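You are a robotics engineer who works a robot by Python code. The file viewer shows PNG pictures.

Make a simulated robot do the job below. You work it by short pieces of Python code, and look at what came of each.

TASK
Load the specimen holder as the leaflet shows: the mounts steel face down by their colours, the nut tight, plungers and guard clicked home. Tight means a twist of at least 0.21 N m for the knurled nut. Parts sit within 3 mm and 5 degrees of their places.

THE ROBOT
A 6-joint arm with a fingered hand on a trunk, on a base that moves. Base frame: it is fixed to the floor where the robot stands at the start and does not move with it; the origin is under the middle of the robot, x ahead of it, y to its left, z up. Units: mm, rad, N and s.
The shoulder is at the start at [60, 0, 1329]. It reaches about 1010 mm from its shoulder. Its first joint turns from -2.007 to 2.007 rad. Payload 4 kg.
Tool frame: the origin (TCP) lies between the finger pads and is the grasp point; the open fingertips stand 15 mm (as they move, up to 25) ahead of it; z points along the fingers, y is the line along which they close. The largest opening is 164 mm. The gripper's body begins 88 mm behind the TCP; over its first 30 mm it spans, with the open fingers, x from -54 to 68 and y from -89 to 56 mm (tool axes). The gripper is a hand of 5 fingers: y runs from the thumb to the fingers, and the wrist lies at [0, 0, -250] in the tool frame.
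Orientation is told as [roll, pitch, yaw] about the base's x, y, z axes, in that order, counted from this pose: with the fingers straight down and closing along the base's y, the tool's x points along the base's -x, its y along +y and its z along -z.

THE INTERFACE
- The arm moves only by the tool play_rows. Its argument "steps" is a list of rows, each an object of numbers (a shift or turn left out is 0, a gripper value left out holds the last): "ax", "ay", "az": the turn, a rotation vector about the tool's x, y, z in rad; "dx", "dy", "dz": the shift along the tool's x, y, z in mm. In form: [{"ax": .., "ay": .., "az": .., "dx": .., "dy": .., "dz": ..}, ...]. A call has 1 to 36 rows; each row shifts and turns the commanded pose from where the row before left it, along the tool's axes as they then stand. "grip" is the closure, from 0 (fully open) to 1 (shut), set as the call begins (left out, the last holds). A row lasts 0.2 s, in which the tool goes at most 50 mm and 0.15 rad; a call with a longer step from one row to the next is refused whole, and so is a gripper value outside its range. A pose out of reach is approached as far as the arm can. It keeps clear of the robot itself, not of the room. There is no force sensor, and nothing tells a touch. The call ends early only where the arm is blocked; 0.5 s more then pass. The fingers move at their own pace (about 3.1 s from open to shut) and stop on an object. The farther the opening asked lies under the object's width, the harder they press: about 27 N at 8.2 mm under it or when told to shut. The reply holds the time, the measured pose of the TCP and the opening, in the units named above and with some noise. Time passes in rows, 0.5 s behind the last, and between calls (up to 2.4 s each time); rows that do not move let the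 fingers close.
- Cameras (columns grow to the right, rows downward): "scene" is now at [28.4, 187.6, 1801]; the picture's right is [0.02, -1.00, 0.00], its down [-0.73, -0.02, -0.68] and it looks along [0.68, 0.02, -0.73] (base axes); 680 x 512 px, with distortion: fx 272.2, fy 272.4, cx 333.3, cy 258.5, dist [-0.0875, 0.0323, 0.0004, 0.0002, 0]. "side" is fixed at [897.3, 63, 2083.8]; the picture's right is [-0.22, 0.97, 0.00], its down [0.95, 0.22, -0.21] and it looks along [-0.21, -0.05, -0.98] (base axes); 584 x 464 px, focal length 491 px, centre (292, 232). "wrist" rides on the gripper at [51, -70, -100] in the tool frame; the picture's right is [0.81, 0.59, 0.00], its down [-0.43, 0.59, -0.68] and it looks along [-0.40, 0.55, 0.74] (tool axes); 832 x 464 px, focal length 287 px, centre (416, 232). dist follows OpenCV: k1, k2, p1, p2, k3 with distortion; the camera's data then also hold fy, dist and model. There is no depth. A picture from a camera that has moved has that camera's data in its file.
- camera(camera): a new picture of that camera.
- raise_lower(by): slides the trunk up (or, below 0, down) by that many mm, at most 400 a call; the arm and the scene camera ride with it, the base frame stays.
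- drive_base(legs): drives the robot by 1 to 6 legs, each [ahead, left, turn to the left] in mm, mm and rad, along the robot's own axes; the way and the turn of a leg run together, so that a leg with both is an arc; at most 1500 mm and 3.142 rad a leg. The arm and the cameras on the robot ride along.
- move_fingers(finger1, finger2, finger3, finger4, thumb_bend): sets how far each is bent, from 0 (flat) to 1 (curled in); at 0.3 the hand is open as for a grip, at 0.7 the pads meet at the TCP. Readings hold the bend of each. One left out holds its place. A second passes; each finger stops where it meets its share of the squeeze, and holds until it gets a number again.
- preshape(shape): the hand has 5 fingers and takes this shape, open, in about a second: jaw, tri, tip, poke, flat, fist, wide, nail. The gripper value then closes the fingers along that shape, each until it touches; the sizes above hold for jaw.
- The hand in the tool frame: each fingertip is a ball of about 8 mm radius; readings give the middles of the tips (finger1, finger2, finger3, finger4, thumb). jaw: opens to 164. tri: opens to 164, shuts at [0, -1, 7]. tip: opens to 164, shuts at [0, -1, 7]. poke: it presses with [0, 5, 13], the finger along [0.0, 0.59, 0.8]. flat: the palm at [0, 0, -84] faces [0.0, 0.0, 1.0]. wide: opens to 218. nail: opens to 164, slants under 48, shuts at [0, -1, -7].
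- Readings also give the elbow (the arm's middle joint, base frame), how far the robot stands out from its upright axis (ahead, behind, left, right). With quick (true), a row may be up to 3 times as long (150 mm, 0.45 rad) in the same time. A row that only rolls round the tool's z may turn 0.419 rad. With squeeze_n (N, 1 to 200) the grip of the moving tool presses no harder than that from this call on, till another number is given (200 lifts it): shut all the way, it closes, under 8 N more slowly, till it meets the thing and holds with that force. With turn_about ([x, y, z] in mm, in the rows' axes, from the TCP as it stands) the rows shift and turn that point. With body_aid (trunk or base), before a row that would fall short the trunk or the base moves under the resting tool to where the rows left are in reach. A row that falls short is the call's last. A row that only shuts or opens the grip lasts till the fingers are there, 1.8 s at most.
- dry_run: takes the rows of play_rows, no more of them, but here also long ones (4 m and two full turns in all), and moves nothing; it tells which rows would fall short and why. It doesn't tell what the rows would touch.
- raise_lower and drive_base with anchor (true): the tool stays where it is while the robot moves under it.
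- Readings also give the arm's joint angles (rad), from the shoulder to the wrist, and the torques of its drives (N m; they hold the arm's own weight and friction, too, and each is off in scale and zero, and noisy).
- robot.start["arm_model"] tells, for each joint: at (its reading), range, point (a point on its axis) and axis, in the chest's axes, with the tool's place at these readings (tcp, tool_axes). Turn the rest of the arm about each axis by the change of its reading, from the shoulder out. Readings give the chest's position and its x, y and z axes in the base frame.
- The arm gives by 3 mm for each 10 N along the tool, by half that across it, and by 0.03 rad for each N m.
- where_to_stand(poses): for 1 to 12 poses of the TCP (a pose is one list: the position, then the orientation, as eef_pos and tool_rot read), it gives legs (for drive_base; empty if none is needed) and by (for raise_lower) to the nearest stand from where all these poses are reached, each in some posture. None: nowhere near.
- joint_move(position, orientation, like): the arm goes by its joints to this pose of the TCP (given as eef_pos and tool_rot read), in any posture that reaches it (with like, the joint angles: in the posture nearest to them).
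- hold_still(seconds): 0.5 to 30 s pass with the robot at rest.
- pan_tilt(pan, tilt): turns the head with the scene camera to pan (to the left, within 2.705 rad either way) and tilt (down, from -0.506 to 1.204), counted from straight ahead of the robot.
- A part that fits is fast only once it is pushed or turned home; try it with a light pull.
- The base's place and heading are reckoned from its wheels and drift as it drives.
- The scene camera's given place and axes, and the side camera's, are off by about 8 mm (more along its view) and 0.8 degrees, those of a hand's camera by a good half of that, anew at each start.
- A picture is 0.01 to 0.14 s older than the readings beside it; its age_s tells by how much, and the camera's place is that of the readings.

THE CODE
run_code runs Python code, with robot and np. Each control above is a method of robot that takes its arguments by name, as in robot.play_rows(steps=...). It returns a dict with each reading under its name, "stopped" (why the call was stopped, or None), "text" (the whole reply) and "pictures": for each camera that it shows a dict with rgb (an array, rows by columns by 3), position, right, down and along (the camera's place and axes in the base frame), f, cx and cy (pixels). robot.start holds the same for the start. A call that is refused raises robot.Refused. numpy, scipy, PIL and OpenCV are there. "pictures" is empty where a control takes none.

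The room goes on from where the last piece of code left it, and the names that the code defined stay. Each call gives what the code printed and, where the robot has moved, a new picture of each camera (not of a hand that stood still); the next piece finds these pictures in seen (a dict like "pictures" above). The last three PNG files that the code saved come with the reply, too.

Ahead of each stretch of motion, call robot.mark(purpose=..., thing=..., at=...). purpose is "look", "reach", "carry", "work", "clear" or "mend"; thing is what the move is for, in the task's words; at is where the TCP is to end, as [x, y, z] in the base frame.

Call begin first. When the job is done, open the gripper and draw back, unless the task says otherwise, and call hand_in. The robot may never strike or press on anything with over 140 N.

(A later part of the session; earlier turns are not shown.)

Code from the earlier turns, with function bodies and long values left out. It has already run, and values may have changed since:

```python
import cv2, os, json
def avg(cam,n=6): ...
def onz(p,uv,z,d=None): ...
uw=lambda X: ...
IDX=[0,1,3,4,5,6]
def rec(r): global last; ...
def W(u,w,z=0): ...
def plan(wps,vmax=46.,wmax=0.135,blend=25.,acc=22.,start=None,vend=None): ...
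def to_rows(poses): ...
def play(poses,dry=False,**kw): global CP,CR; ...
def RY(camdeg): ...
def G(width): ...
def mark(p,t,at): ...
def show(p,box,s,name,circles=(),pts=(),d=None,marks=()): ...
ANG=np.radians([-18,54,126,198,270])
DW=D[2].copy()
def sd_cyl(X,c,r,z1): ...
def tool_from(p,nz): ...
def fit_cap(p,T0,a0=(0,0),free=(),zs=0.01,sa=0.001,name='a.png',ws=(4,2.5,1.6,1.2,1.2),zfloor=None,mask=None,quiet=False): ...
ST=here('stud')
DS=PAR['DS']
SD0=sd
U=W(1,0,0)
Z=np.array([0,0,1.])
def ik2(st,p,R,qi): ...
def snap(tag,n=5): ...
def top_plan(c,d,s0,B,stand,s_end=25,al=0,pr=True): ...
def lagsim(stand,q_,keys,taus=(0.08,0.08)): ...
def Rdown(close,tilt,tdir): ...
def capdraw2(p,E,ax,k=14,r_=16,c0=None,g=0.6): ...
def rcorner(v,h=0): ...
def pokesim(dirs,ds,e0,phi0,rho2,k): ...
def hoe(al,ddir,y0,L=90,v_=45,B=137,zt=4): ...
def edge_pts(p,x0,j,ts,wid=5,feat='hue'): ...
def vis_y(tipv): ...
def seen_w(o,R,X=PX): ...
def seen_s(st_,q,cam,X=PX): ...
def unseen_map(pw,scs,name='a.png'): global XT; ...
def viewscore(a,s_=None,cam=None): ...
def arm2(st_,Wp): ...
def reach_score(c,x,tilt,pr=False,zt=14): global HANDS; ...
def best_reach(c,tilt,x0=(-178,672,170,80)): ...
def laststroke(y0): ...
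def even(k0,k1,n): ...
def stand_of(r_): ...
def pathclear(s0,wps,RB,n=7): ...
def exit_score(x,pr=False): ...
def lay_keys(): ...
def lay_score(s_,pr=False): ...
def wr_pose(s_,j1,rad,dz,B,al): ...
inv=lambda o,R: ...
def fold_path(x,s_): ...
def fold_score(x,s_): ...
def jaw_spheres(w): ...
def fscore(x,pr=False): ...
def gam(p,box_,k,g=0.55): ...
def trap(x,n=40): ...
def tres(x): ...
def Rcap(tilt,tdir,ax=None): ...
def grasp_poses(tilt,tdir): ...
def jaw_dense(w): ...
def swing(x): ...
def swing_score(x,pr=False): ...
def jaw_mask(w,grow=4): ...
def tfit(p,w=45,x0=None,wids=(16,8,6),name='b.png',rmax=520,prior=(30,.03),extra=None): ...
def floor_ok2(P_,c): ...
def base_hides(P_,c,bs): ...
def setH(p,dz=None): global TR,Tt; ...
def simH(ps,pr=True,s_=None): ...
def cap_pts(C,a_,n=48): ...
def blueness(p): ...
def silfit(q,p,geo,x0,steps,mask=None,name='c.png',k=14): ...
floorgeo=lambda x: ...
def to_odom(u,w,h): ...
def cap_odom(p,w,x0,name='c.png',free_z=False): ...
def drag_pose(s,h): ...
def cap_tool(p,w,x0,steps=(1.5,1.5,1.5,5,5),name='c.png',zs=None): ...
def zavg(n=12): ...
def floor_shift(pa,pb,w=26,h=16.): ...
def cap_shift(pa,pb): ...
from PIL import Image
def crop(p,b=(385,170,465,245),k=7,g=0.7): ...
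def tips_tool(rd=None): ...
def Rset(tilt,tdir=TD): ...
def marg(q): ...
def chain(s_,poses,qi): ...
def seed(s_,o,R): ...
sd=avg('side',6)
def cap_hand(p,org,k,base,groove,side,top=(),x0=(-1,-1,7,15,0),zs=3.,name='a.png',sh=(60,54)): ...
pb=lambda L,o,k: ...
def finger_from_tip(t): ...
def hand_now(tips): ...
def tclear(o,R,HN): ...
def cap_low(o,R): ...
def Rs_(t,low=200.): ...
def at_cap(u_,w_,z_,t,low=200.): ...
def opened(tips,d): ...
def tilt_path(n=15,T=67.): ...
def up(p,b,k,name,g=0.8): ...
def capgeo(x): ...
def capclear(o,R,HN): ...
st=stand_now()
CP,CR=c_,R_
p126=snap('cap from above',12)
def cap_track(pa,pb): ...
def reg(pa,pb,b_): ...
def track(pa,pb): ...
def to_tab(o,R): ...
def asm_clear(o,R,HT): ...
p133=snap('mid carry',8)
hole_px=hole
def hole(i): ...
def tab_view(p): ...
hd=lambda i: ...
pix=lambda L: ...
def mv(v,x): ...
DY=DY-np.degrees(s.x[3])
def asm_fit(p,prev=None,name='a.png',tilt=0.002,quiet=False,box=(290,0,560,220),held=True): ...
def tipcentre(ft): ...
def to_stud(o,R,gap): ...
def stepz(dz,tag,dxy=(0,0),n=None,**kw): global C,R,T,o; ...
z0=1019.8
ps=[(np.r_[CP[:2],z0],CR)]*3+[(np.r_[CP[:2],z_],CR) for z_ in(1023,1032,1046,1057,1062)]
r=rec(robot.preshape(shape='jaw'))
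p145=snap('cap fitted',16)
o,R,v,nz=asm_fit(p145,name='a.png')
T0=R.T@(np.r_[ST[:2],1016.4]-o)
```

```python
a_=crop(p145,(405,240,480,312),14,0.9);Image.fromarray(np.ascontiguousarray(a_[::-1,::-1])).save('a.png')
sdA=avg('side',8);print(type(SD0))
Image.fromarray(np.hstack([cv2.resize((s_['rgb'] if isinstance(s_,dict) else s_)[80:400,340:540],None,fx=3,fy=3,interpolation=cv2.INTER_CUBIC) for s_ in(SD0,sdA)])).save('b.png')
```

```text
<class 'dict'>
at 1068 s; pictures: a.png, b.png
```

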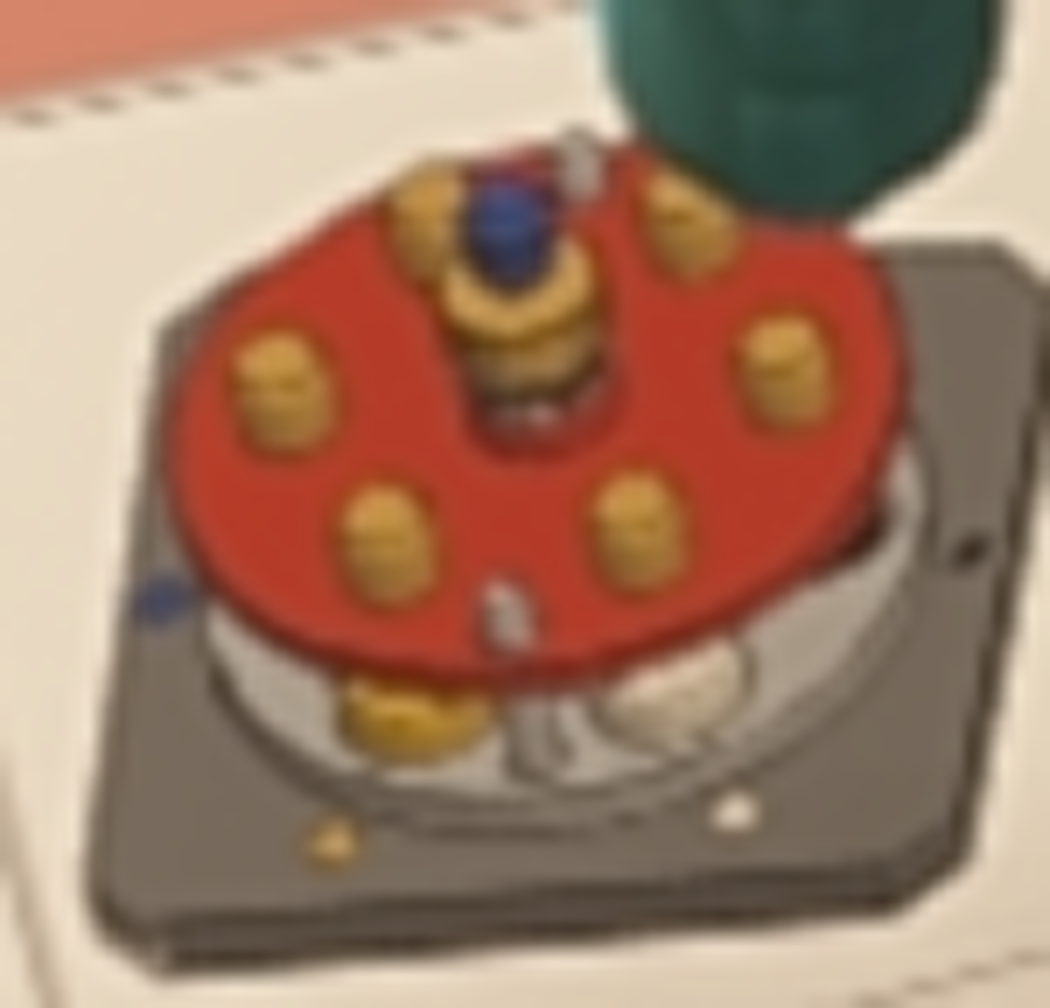

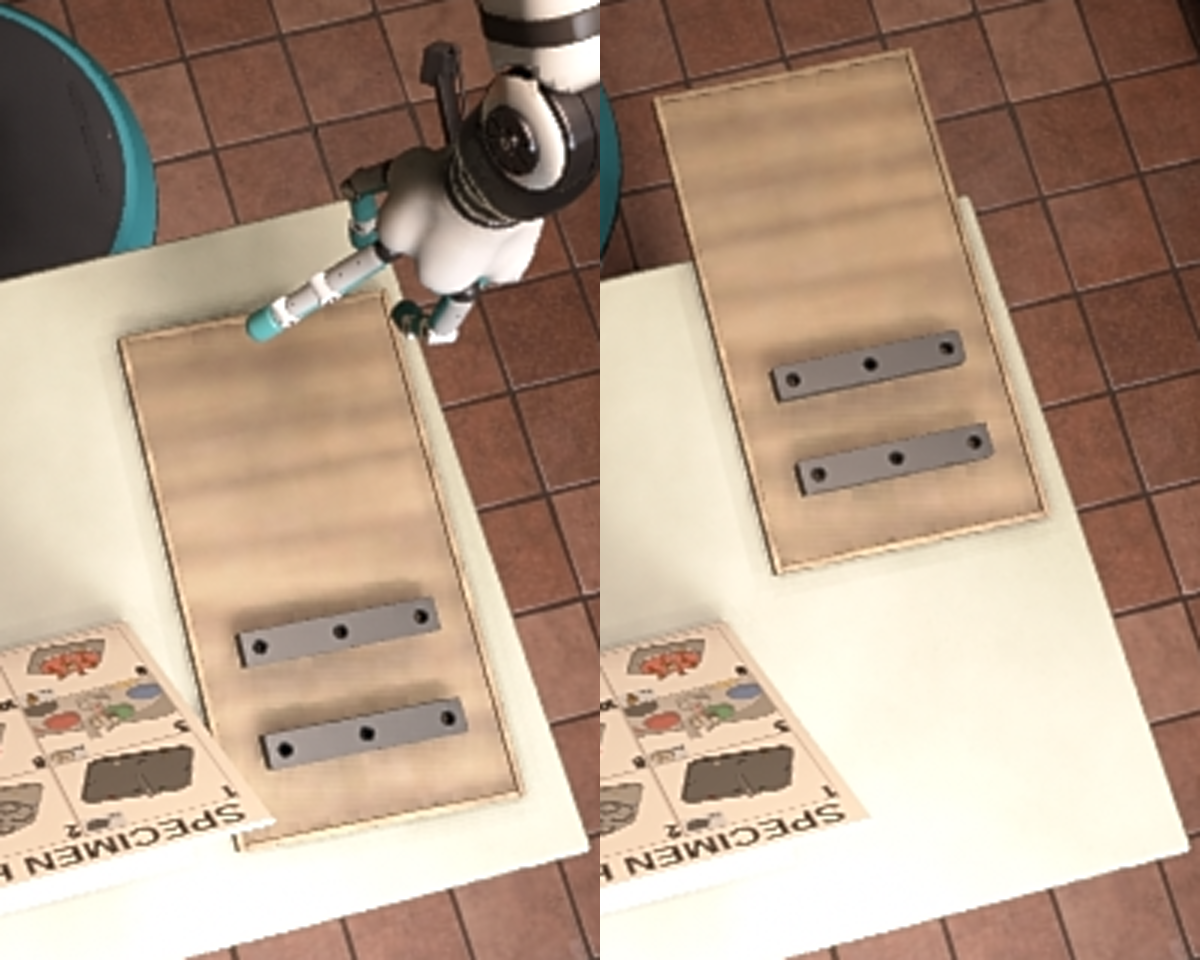

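```python
def holes_side(s_,L):
    return np.array([uw(onz(s_,hole_px(s_,u_,4),931.,DS))[:2] for u_ in np.array([340,80])+(np.array(L,float)+0.5)/3])
H0=holes_side(SD0,[(260,647),(341,632),(421,617),(286,749),(367,733),(448,718)])
H1=holes_side(sdA,[(194,380),(270,364),(347,348),(218,474),(297,458),(375,442)])
def rigid2(A,B):
    a_,b_=A-A.mean(0),B-B.mean(0);ang=np.arctan2((a_[:,0]*b_[:,1]-a_[:,1]*b_[:,0]).sum(),(a_*b_).sum());return B.mean(0)-A.mean(0),np.degrees(ang)
print(H0.round(1).tolist(),H1.round(1).tolist(),rigid2(H1,H0))
dT,aT=rigid2(H1,H0);M2=lambda a_:np.array([[np.cos(np.radians(a_)),-np.sin(np.radians(a_))],[np.sin(np.radians(a_)),np.cos(np.radians(a_))]])
rearmid=np.array([332,77.5]);dR=dT+(M2(aT)-np.eye(2))@(rearmid-H1.mean(0));dO=M2(DY)@dR;print('rear edge shift',dR,'in odometry',dO)
AX0=-0.55;WD=124.
def Rpush(ax): return Rdown(ax+180-144,10.,ax)
MID=np.array([np.cos(np.radians(306)),np.sin(np.radians(306)),0])*(WD/2+8)*np.cos(np.radians(36))+[0,0,7.]
def push_pose(u_,w_,z_,ax): R_=Rpush(ax);return W(u_,w_,z_)-R_@MID,R_
E0=np.array([341.5,79.]);ZP=919.3
s0=push_pose(E0[0]-7.5-12,E0[1],ZP,AX0);print(uw(s0[0]),uw(s0[1]@np.array([51,-70,0])))
ps=plan([(W(590,-190,1060),RY(166),60),(s0[0]+[0,0,55],s0[1],35),(s0[0],s0[1])],vmax=46,acc=20,vend=10)
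TIPS=np.array([[np.cos(a_)*(WD/2+8),np.sin(a_)*(WD/2+8),6.8] for a_ in ANG]);HP_=hand_now(TIPS);HF=hand_now(last['fingertips'])
TB_={'slab':(np.array([341,-35,908.5]),np.array([762,191,916.5])),'lip':(np.array([341,-35,908.5]),np.array([347,191,921.5])),'lipR':(np.array([341,-35,908.5]),np.array([762,-29,921.5])),'lipL':(np.array([341,185,908.5]),np.array([762,191,921.5]))}
q=np.array(last['joint angles'])
for i,(o_,R_) in enumerate(ps):
    q,e=ik2(st,o_,R_,q);H_=HF if i<3 else HP_;c=asm_clear(o_,R_,H_);S,N=H_;ot,Rt_=to_tab(o_,R_)
    print(uw(o_).round(),np.degrees(q[IDX]).round(),'cap',round(float((sd_cyl(ot+S[:,:3]@Rt_.T,ST,9,1016.5)-S[:,3]).min())),'heads',c['heads'],'leaf',c['leaf'],min(tclear(o_,R_,H_).values()))
e1=push_pose(E0[0]-7.5+dO[0],E0[1]+dO[1],ZP,AX0+aT);print(np.degrees(ik2(st,*e1,q)[0][IDX]).round())
print(robot.dry_run(steps=to_rows(ps+plan([e1],start=ps[-1])))['text'].split('fingertips')[0])
```

```text
[[819.1, -10.9], [822.9, 55.1], [827.1, 120.4], [899.0, -14.2], [902.7, 50.6], [906.9, 115.5]] [[599.6, 1.1], [601.7, 66.7], [604.0, 131.8], [679.8, -3.2], [682.0, 63.7], [684.4, 129.1]] (array([221.04, -12.14]), np.float64(-1.2218407462512053))
rear edge shift [221.38  -5.53] in odometry [221.44   1.86]
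[376.55  78.48 936.03] [-85.29   0.93 -15.04]
[ 635. -296. 1062.] [ 12.  19.  89.  -0.  72. -25.] cap 73 heads 61 leaf 125 (221.3, 'f1.2lipR')
[ 622. -266. 1061.] [  9.  16.  93.  -0.  71. -24.] cap 51 heads 61 leaf 134 (197.7, 'f2.2lipR')
[ 604. -225. 1060.] [  4.  13.  97.  -0.  70. -22.] cap 36 heads 62 leaf 147 (166.4, 'f2.2lipR')
[ 583. -186. 1056.] [ -0.  10. 102.  -0.  68. -19.] cap 64 heads 64 leaf 177 (149.5, 'f2.2lipR')
[ 558. -150. 1050.] [ -5.   6. 107.  -0.  65. -16.] cap 101 heads 70 leaf 194 (125.6, 'f2.2lipR')
[ 531. -116. 1041.] [-10.   3. 113.  -1.  62. -12.] cap 139 heads 94 leaf 213 (106.1, 'f1.2lipR')
[ 504.  -82. 1032.] [-16.  -0. 117.  -2.  59.  -8.] cap 178 heads 128 leaf 231 (92.0, 'f1.2lipR')
[ 477.  -47. 1023.] [-22.  -3. 121.  -3.  57.  -3.] cap 220 heads 166 leaf 252 (86.5, 'f1.2lipR')
[ 449.  -13. 1015.] [-29.  -4. 124.  -5.  54.   3.] cap 262 heads 204 leaf 277 (72.8, 'f5.2lipR')
[ 422.   21. 1006.] [-36.  -4. 126.  -7.  52.  10.] cap 304 heads 244 leaf 306 (62.6, 'f5.2lipR')
[396.  54. 997.] [-43.  -4. 127.  -9.  51.  16.] cap 346 heads 285 leaf 337 (51.8, 'f5.2lip')
[379.  76. 979.] [-47.  -2. 128. -10.  48.  21.] cap 373 heads 310 leaf 352 (36.1, 'f1.2lip')
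[377.  78. 955.] [-48.   1. 129. -11.  44.  23.] cap 377 heads 313 leaf 345 (17.5, 'f1.2lip')
[377.  78. 941.] [-48.   2. 130. -12.  42.  23.] cap 377 heads 313 leaf 339 (10.9, 'f1.2lip')
[377.  78. 936.] [-48.   3. 130. -12.  41.  24.] cap 377 heads 313 leaf 337 (8.6, 'f2.2slab')
[-29.  28.  96.  -7.  48.   2.]
every row is in reach
at 1068 s; pictures: scene, wrist, side
```

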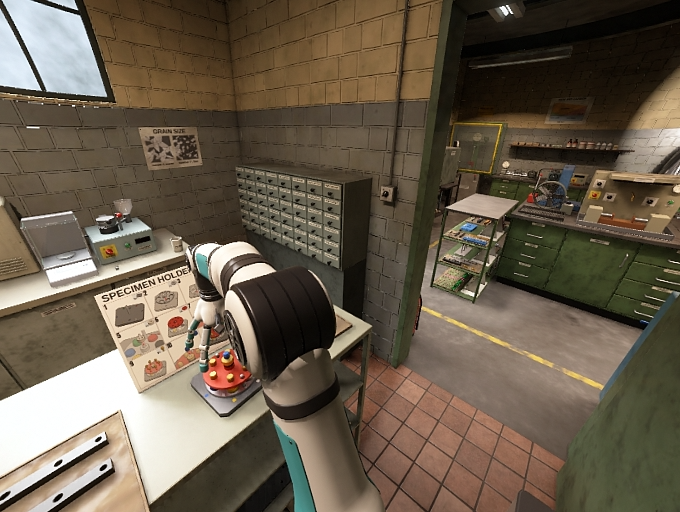

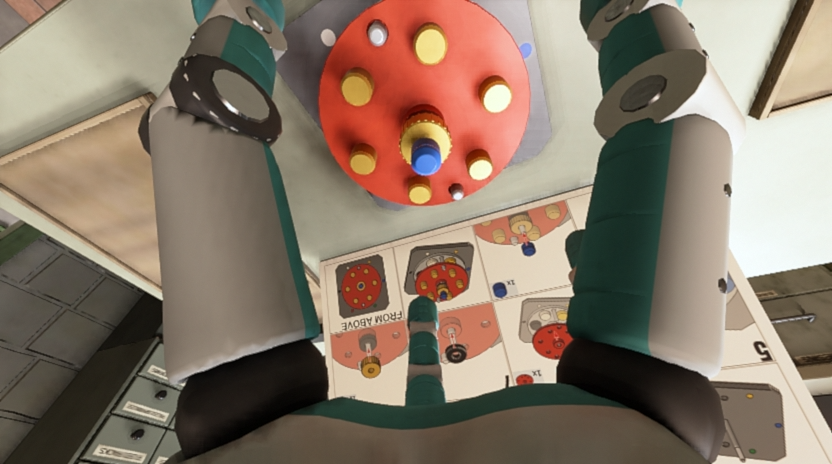

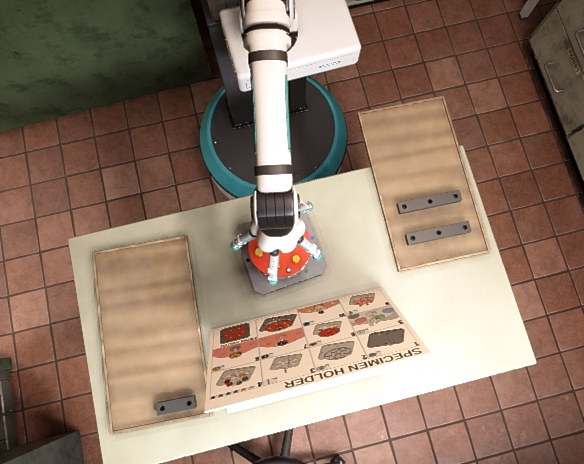

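```python
mark('reach','left tray',s0[0])
r=play(ps,grip=G(WD));print(r['fingertips'],r['joint torques'])
p146=snap('behind tray',8);o,R=tool_from(p146,np.zeros(6))
print([uw(o+R@np.array(t_)).round(1).tolist() for t_ in r['fingertips']])
show(p146,(150,0,700,300),2.4,'a.png',marks=[W(341,w_,z_) for w_ in np.linspace(-35,191,14) for z_ in(918.5,906.5)])
```

```text
t 1071.9 cmd [300.46 240.16 936.03] err [ 0.44 -0.76 -3.03] rot err mrad [-1.1  -4.8  -3.39] w 121.7
[[66.0, -20.8, 5.8], [41.5, 56.4, 5.9], [-40.1, 55.7, 6.7], [-65.8, -20.7, 5.9], [-0.1, -70.0, 7.1]] [1.15, -11.56, 0.64, -8.82, -0.19, -0.02, 0.01]
behind tray 378 cam in cmd [ 50.77 -71.92 -98.15] rot [-0.01 -6.47  4.16]
[[322.1, 119.3, 917.4], [398.1, 143.7, 930.7], [444.0, 76.7, 938.5], [396.9, 11.6, 931.3], [320.2, 36.9, 916.2]]
at 1072 s; pictures: scene, wrist, side, a.png
```

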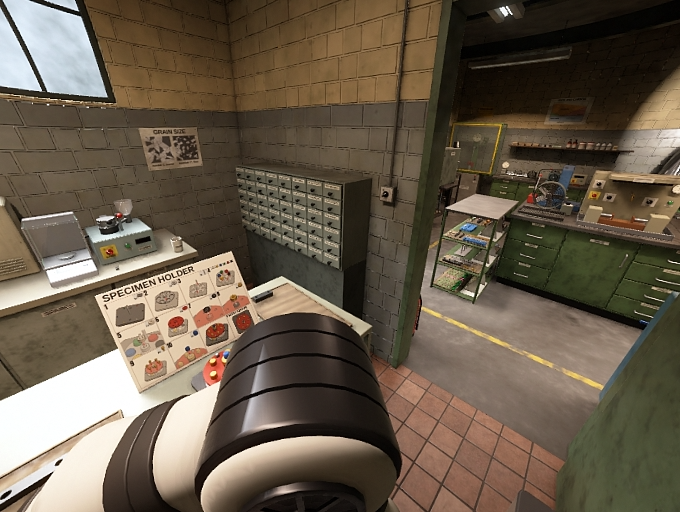

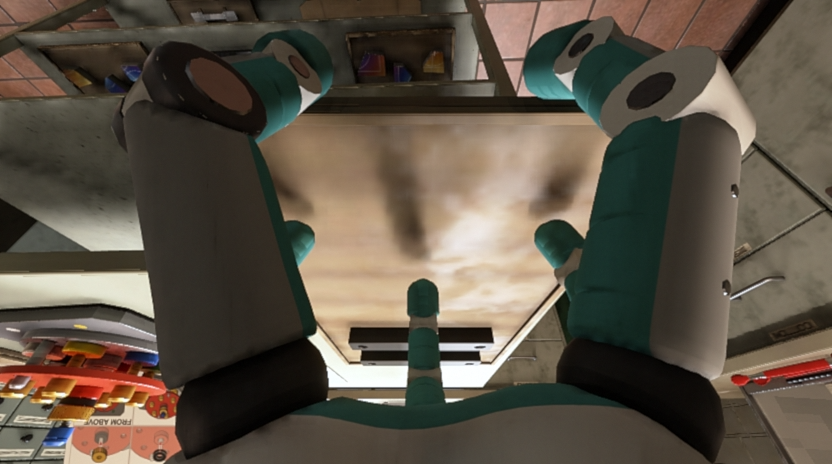

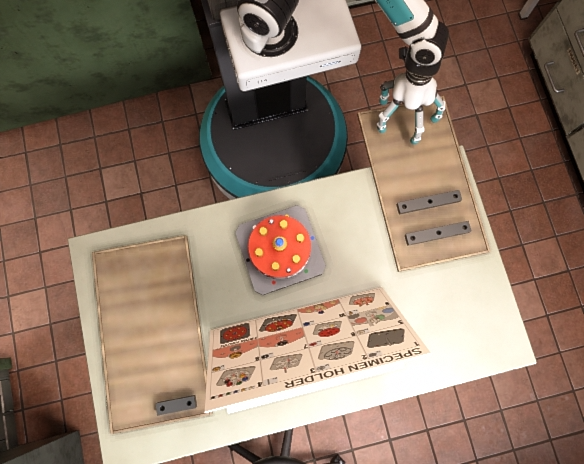

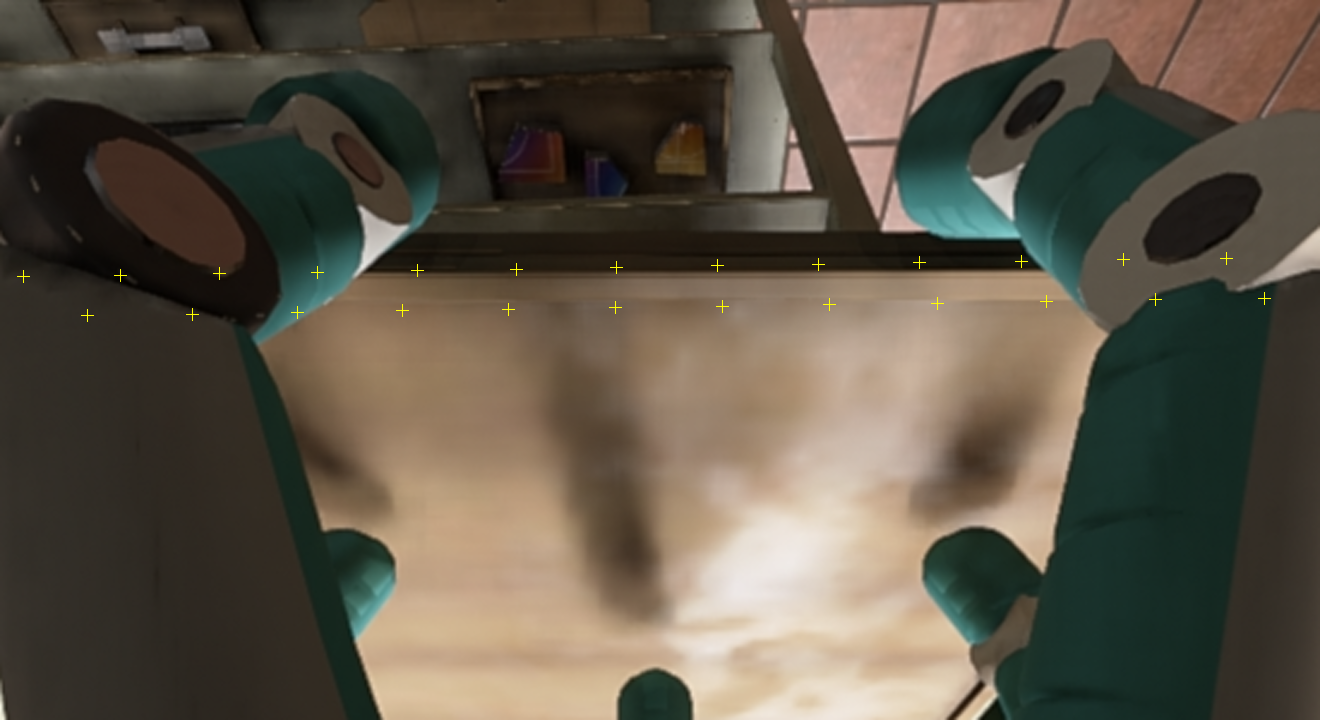

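```python
sdB=avg('side',8)
print('racks',reg(sd,sdA,(392,185,475,250))[1],reg(sdA,sdB,(392,185,475,250))[1],'rear right corner',reg(sd,sdB,(352,104,372,124))[1])
print('edge now',[uw(onz(p146,u_,917.5,DW)).round(1).tolist() for u_ in[(310,113.3),(420,113.3),(590,113.3)]])
print('p126',[uw(onz(p126,u_,917.5,DW)).round(1).tolist() for u_ in[(283,47),(345,160),(419.5,283.5)]])
print('p133',[uw(onz(p133,u_,917.5,DW)).round(1).tolist() for u_ in[(34,3),(55,82),(290,187)]])
Image.fromarray(np.hstack([cv2.resize(s_['rgb'][60:280,350:500],None,fx=4,fy=4,interpolation=cv2.INTER_CUBIC) for s_ in(sdA,sdB)])).save('a.png')
up(p146,(0,290,200,464),6,'b.png')
```

```text
racks [0. 0.] [-0.  0.] rear right corner [-0.22  0.71]
edge now [[334.7, 33.2, 917.5], [335.4, 74.7, 917.5], [336.5, 138.7, 917.5]]
p126 [[338.7, 155.3, 917.5], [337.5, 94.5, 917.5], [340.6, -35.3, 917.5]]
p133 [[337.4, -2.7, 917.5], [336.5, -34.8, 917.5], [442.1, -42.9, 917.5]]
at 1072 s; pictures: a.png, b.png
```

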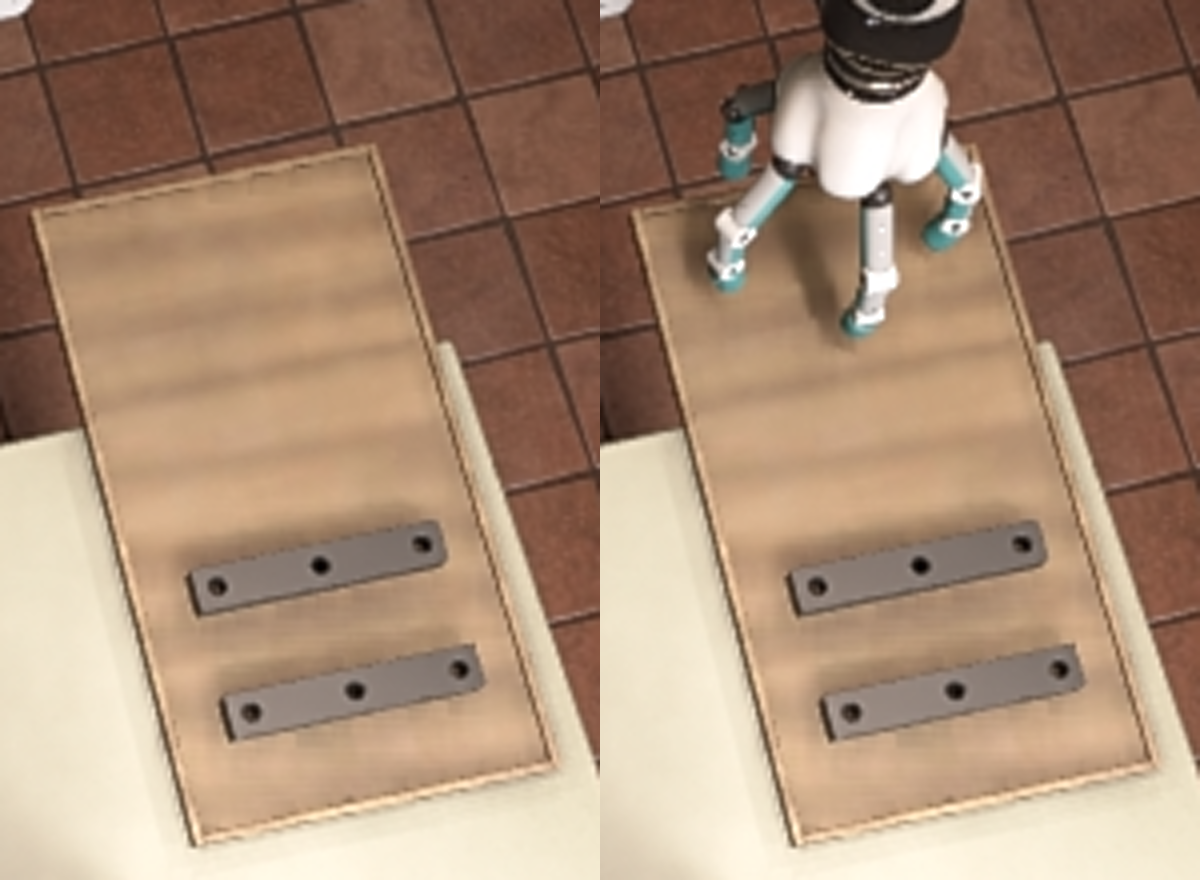

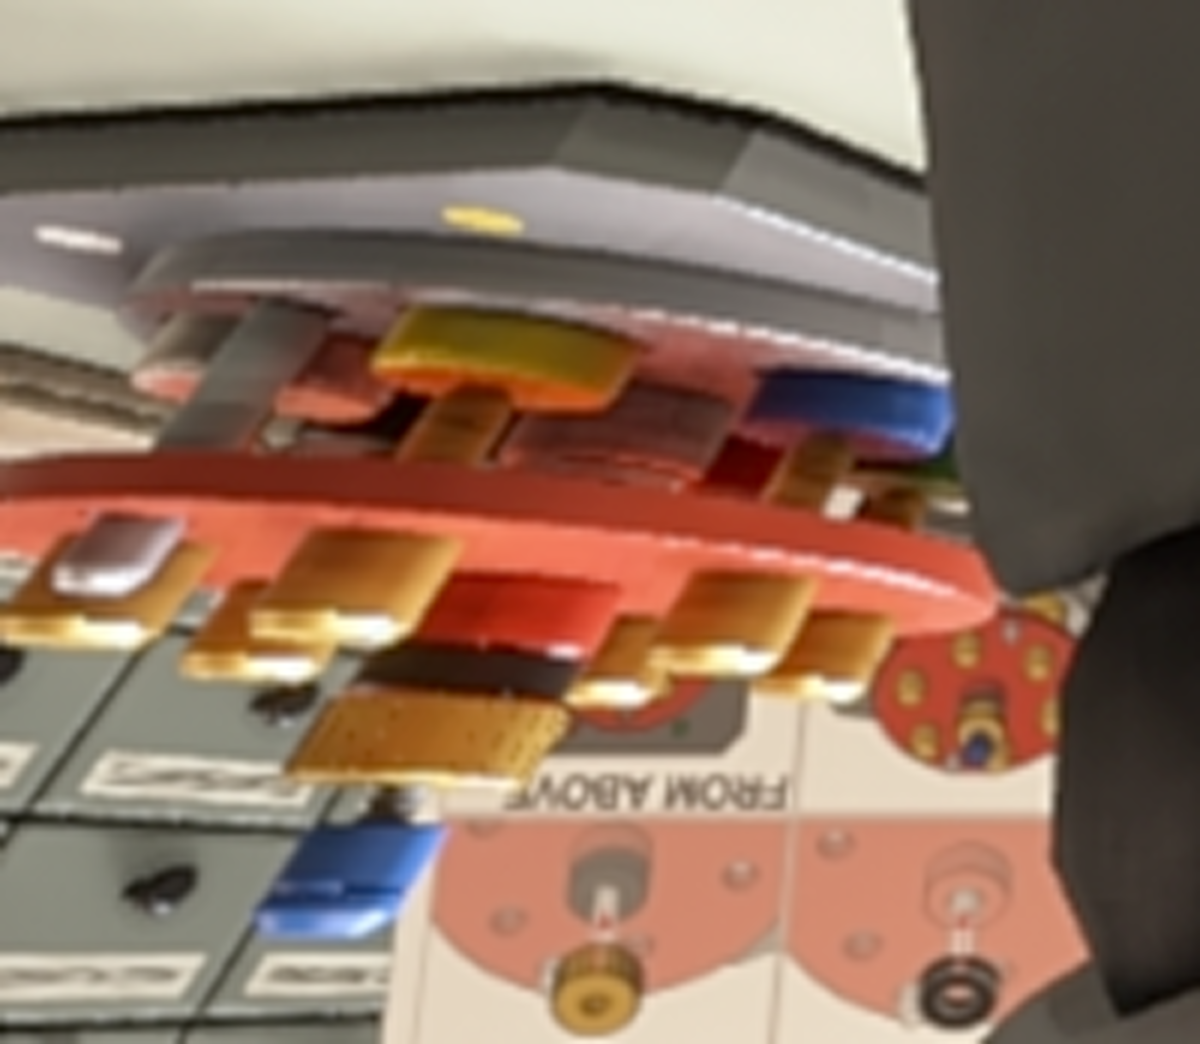

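```python
ZP=920.8;u0=336-7.5
a0_=push_pose(u0,79,ZP,AX0);a1=push_pose(u0+135,78,ZP,AX0-0.3)
ps=plan([a0_],vmax=6,acc=6,vend=12);ps+=plan([a1],start=ps[-1],vmax=22,acc=8,vend=8)
print([uw(p_[0]).round().tolist() for p_ in ps])
mark('work','left tray',push_pose(u0+221.4,77,ZP,AX0)[0])
r=play(ps);print(r['fingertips'],r['joint torques'])
p147=snap('tray half back',6);o,R=tool_from(p147,np.zeros(6));print([uw(o+R@np.array(t_)).round(1).tolist() for t_ in r['fingertips']])
sdC=avg('side',8);Image.fromarray(np.hstack([cv2.resize(s_['rgb'][80:400,340:540],None,fx=3,fy=3,interpolation=cv2.INTER_CUBIC) for s_ in(SD0,sdC)])).save('b.png')
```

```text
[[379.0, 78.0, 937.0], [383.0, 78.0, 938.0], [388.0, 78.0, 938.0], [401.0, 78.0, 938.0], [422.0, 78.0, 938.0], [442.0, 78.0, 938.0], [463.0, 78.0, 938.0], [484.0, 78.0, 938.0], [503.0, 77.0, 938.0], [514.0, 77.0, 938.0], [518.0, 77.0, 938.0]]
t 1074.5 cmd [427.26 302.95 937.53] err [-0.36  1.05  0.57] rot err mrad [-1.92 -2.1   1.64] w 123.0
[[66.0, -20.8, 5.8], [41.5, 56.4, 5.9], [-40.1, 55.7, 6.7], [-65.8, -20.7, 5.9], [-0.1, -70.0, 7.1]] [1.62, -16.9, 1.02, -9.45, -0.42, -0.63, 0.08]
tray half back 379 cam in cmd [  50.36  -70.41 -100.84] rot [ 2.35 -5.18 -1.5 ]
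[[464.3, 118.9, 921.6], [540.4, 143.5, 934.7], [586.2, 76.4, 942.4], [539.1, 11.3, 935.4], [462.4, 36.6, 920.6]]
at 1074 s; pictures: scene, wrist, side, b.png
```

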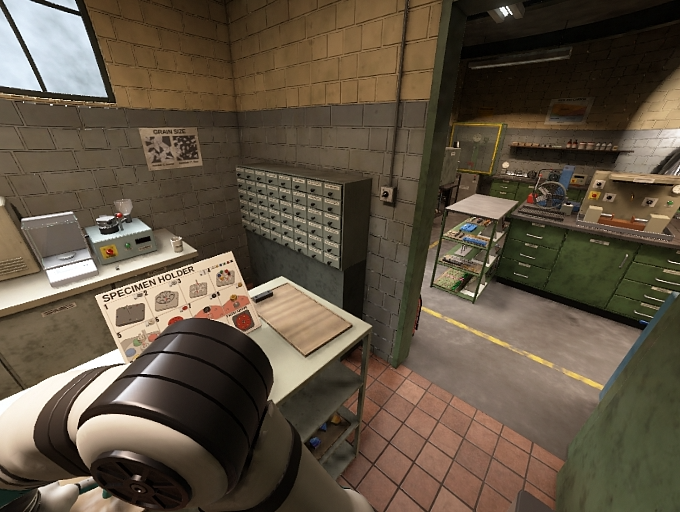

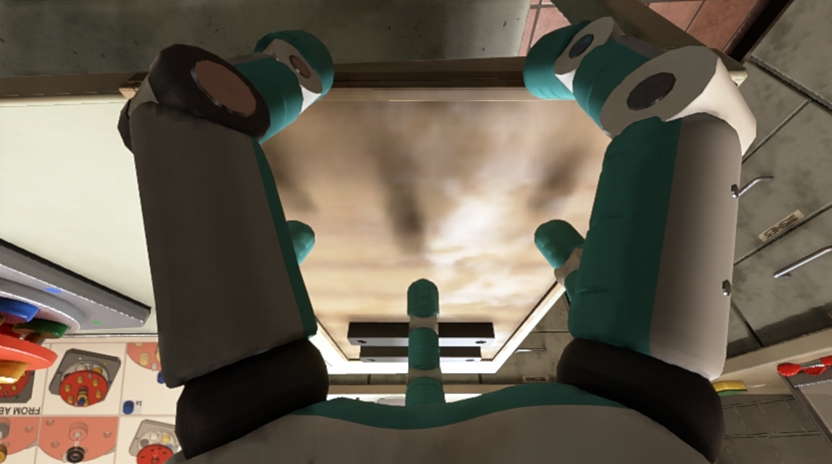

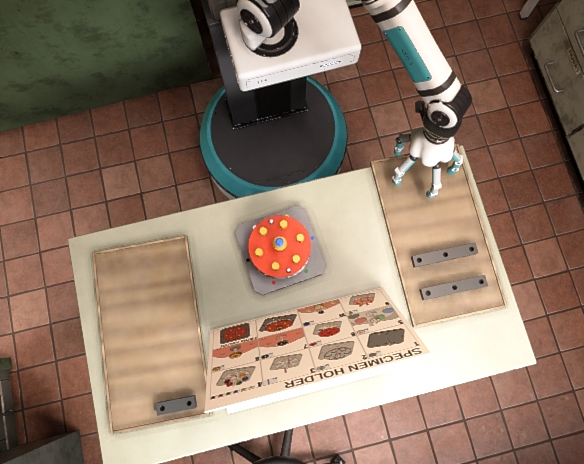

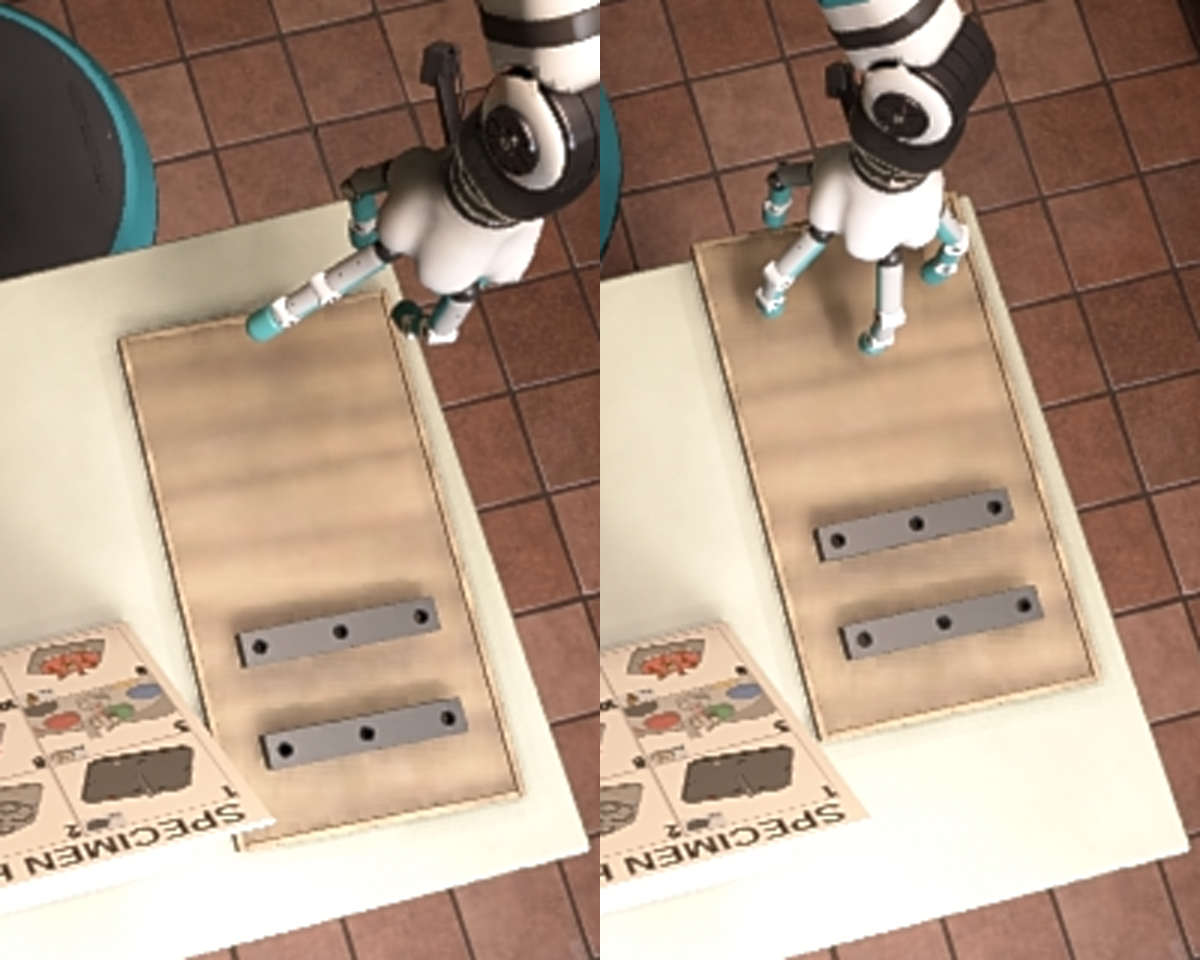

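```python
H2=holes_side(sdC,[(238,540),(316,523),(395,507),(264,638),(344,621),(425,605)]);dT2,aT2=rigid2(H2,H0);dO2=M2(DY)@dT2;print(dT2,aT2,dO2)
assert abs(dO2[0]-87)<8 and abs(dO2[1])<12
e1=push_pose(u0+135+dO2[0],78+float(np.clip(dO2[1],-3,6)),ZP-0.3,AX0-0.4)
ps=plan([e1],vmax=22,acc=8,vend=8)
back=(e1[0]-14*U+[0,0,8],e1[1]);end=(W(450,40,1075),RY(176))
ps2=plan([(back[0],back[1],8),(e1[0]-30*U+[0,0,60],e1[1],40),end],start=ps[-1],vmax=40,acc=14,vend=14)
assert robot.dry_run(steps=to_rows(ps+ps2))['text'].startswith('every')
mark('work','left tray',e1[0])
r=play(ps);print(r['fingertips'],r['joint torques'])
assert not r['stopped']
mark('clear','left tray',end[0])
r=play(ps2,grip=0.0);print(r['grip_width'],np.degrees(r['joint angles']).round())
sdD=avg('side',8);Image.fromarray(np.hstack([cv2.resize(s_['rgb'][80:400,340:540],None,fx=3,fy=3,interpolation=cv2.INTER_CUBIC) for s_ in(SD0,sdD)])).save('b.png')
print('racks against the first picture, px',reg(SD0,sdD,(415,275,500,342))[1])
```

```text
[86.26 -8.85] -1.30575171279184 [86.51 -5.97]
t 1076.2 cmd [505.83 339.28 937.23] err [-3.23  0.42 -0.73] rot err mrad [-3.12  1.97  2.08] w 122.9
[[65.5, -21.9, 7.1], [41.5, 56.4, 5.9], [-40.1, 55.7, 6.7], [-65.8, -20.7, 5.9], [0.1, -70.6, 6.4]] [2.2, -19.02, 0.61, -10.33, -0.49, -0.56, 0.01]
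t 1078.4 cmd [ 383.36  239.03 1075.  ] err [-0.96 -0.73  0.9 ] rot err mrad [ 0.86 -0.52 -1.79] w 163.7
163.7 [-32.   1.   0. 110.   0.  70.   3.]
racks against the first picture, px [ 0.85 -1.44]
at 1078 s; pictures: scene, wrist, side, b.png
```

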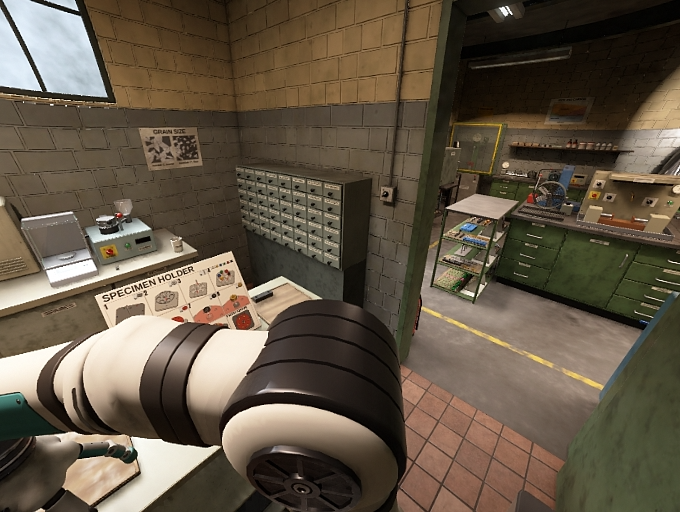

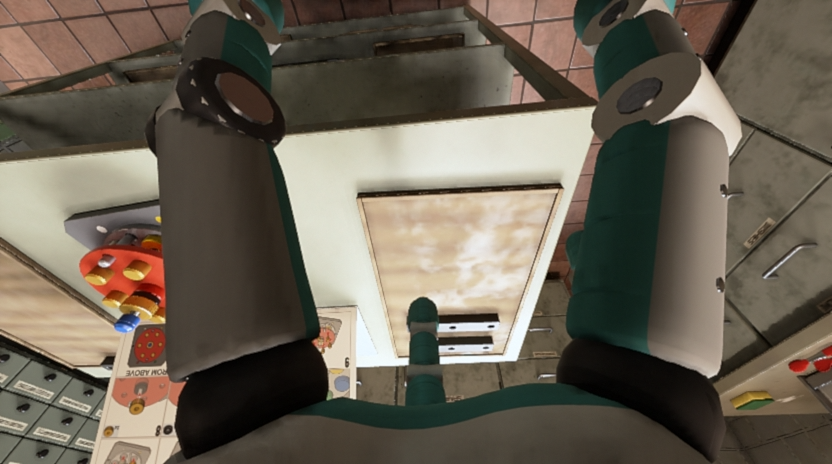

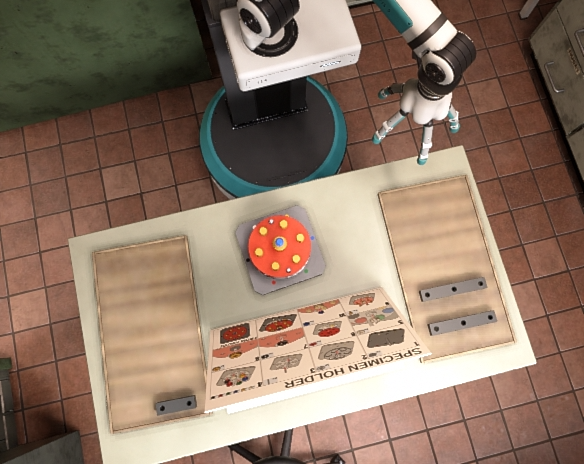

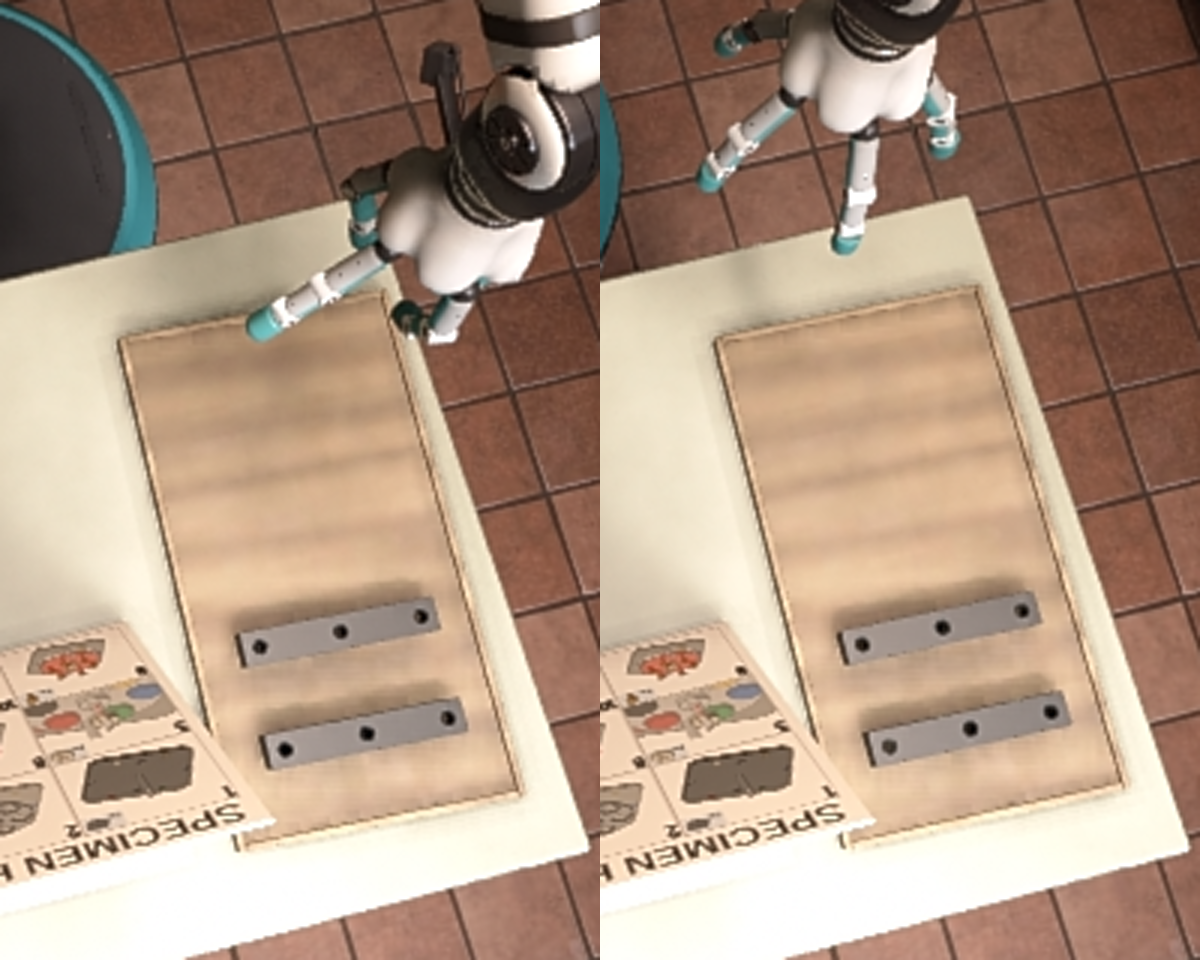

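```python
s_first=robot.start['pictures']['side']['rgb'];sdE=avg('side',12)
Image.fromarray(np.vstack([cv2.resize(np.ascontiguousarray(a_[130:464,50:550]),None,fx=2.4,fy=2.4,interpolation=cv2.INTER_CUBIC) for a_ in(s_first,sdE['rgb'])])).save('a.png')
pF=avg('wrist',10);Image.fromarray(np.ascontiguousarray(crop(pF,(50,185,190,350),6,0.9)[::-1,::-1])).save('b.png')
up(sdE,(225,195,335,305),8,'c.png',1.0)
F0={'rgb':s_first}
print('leaflet',reg(F0,sdE,(215,375,330,405))[1],'right tray corner',reg(F0,sdE,(88,240,110,265))[1],'left tray corner',reg(F0,sdE,(503,332,522,352))[1],'base corner',reg(F0,sdE,(312,262,334,284))[1])
```

```text
leaflet [ 0. -0.] right tray corner [-0.17  0.11] left tray corner [ 1.3  -2.54] base corner [-0.13  0.01]
at 1078 s; pictures: a.png, b.png, c.png
```

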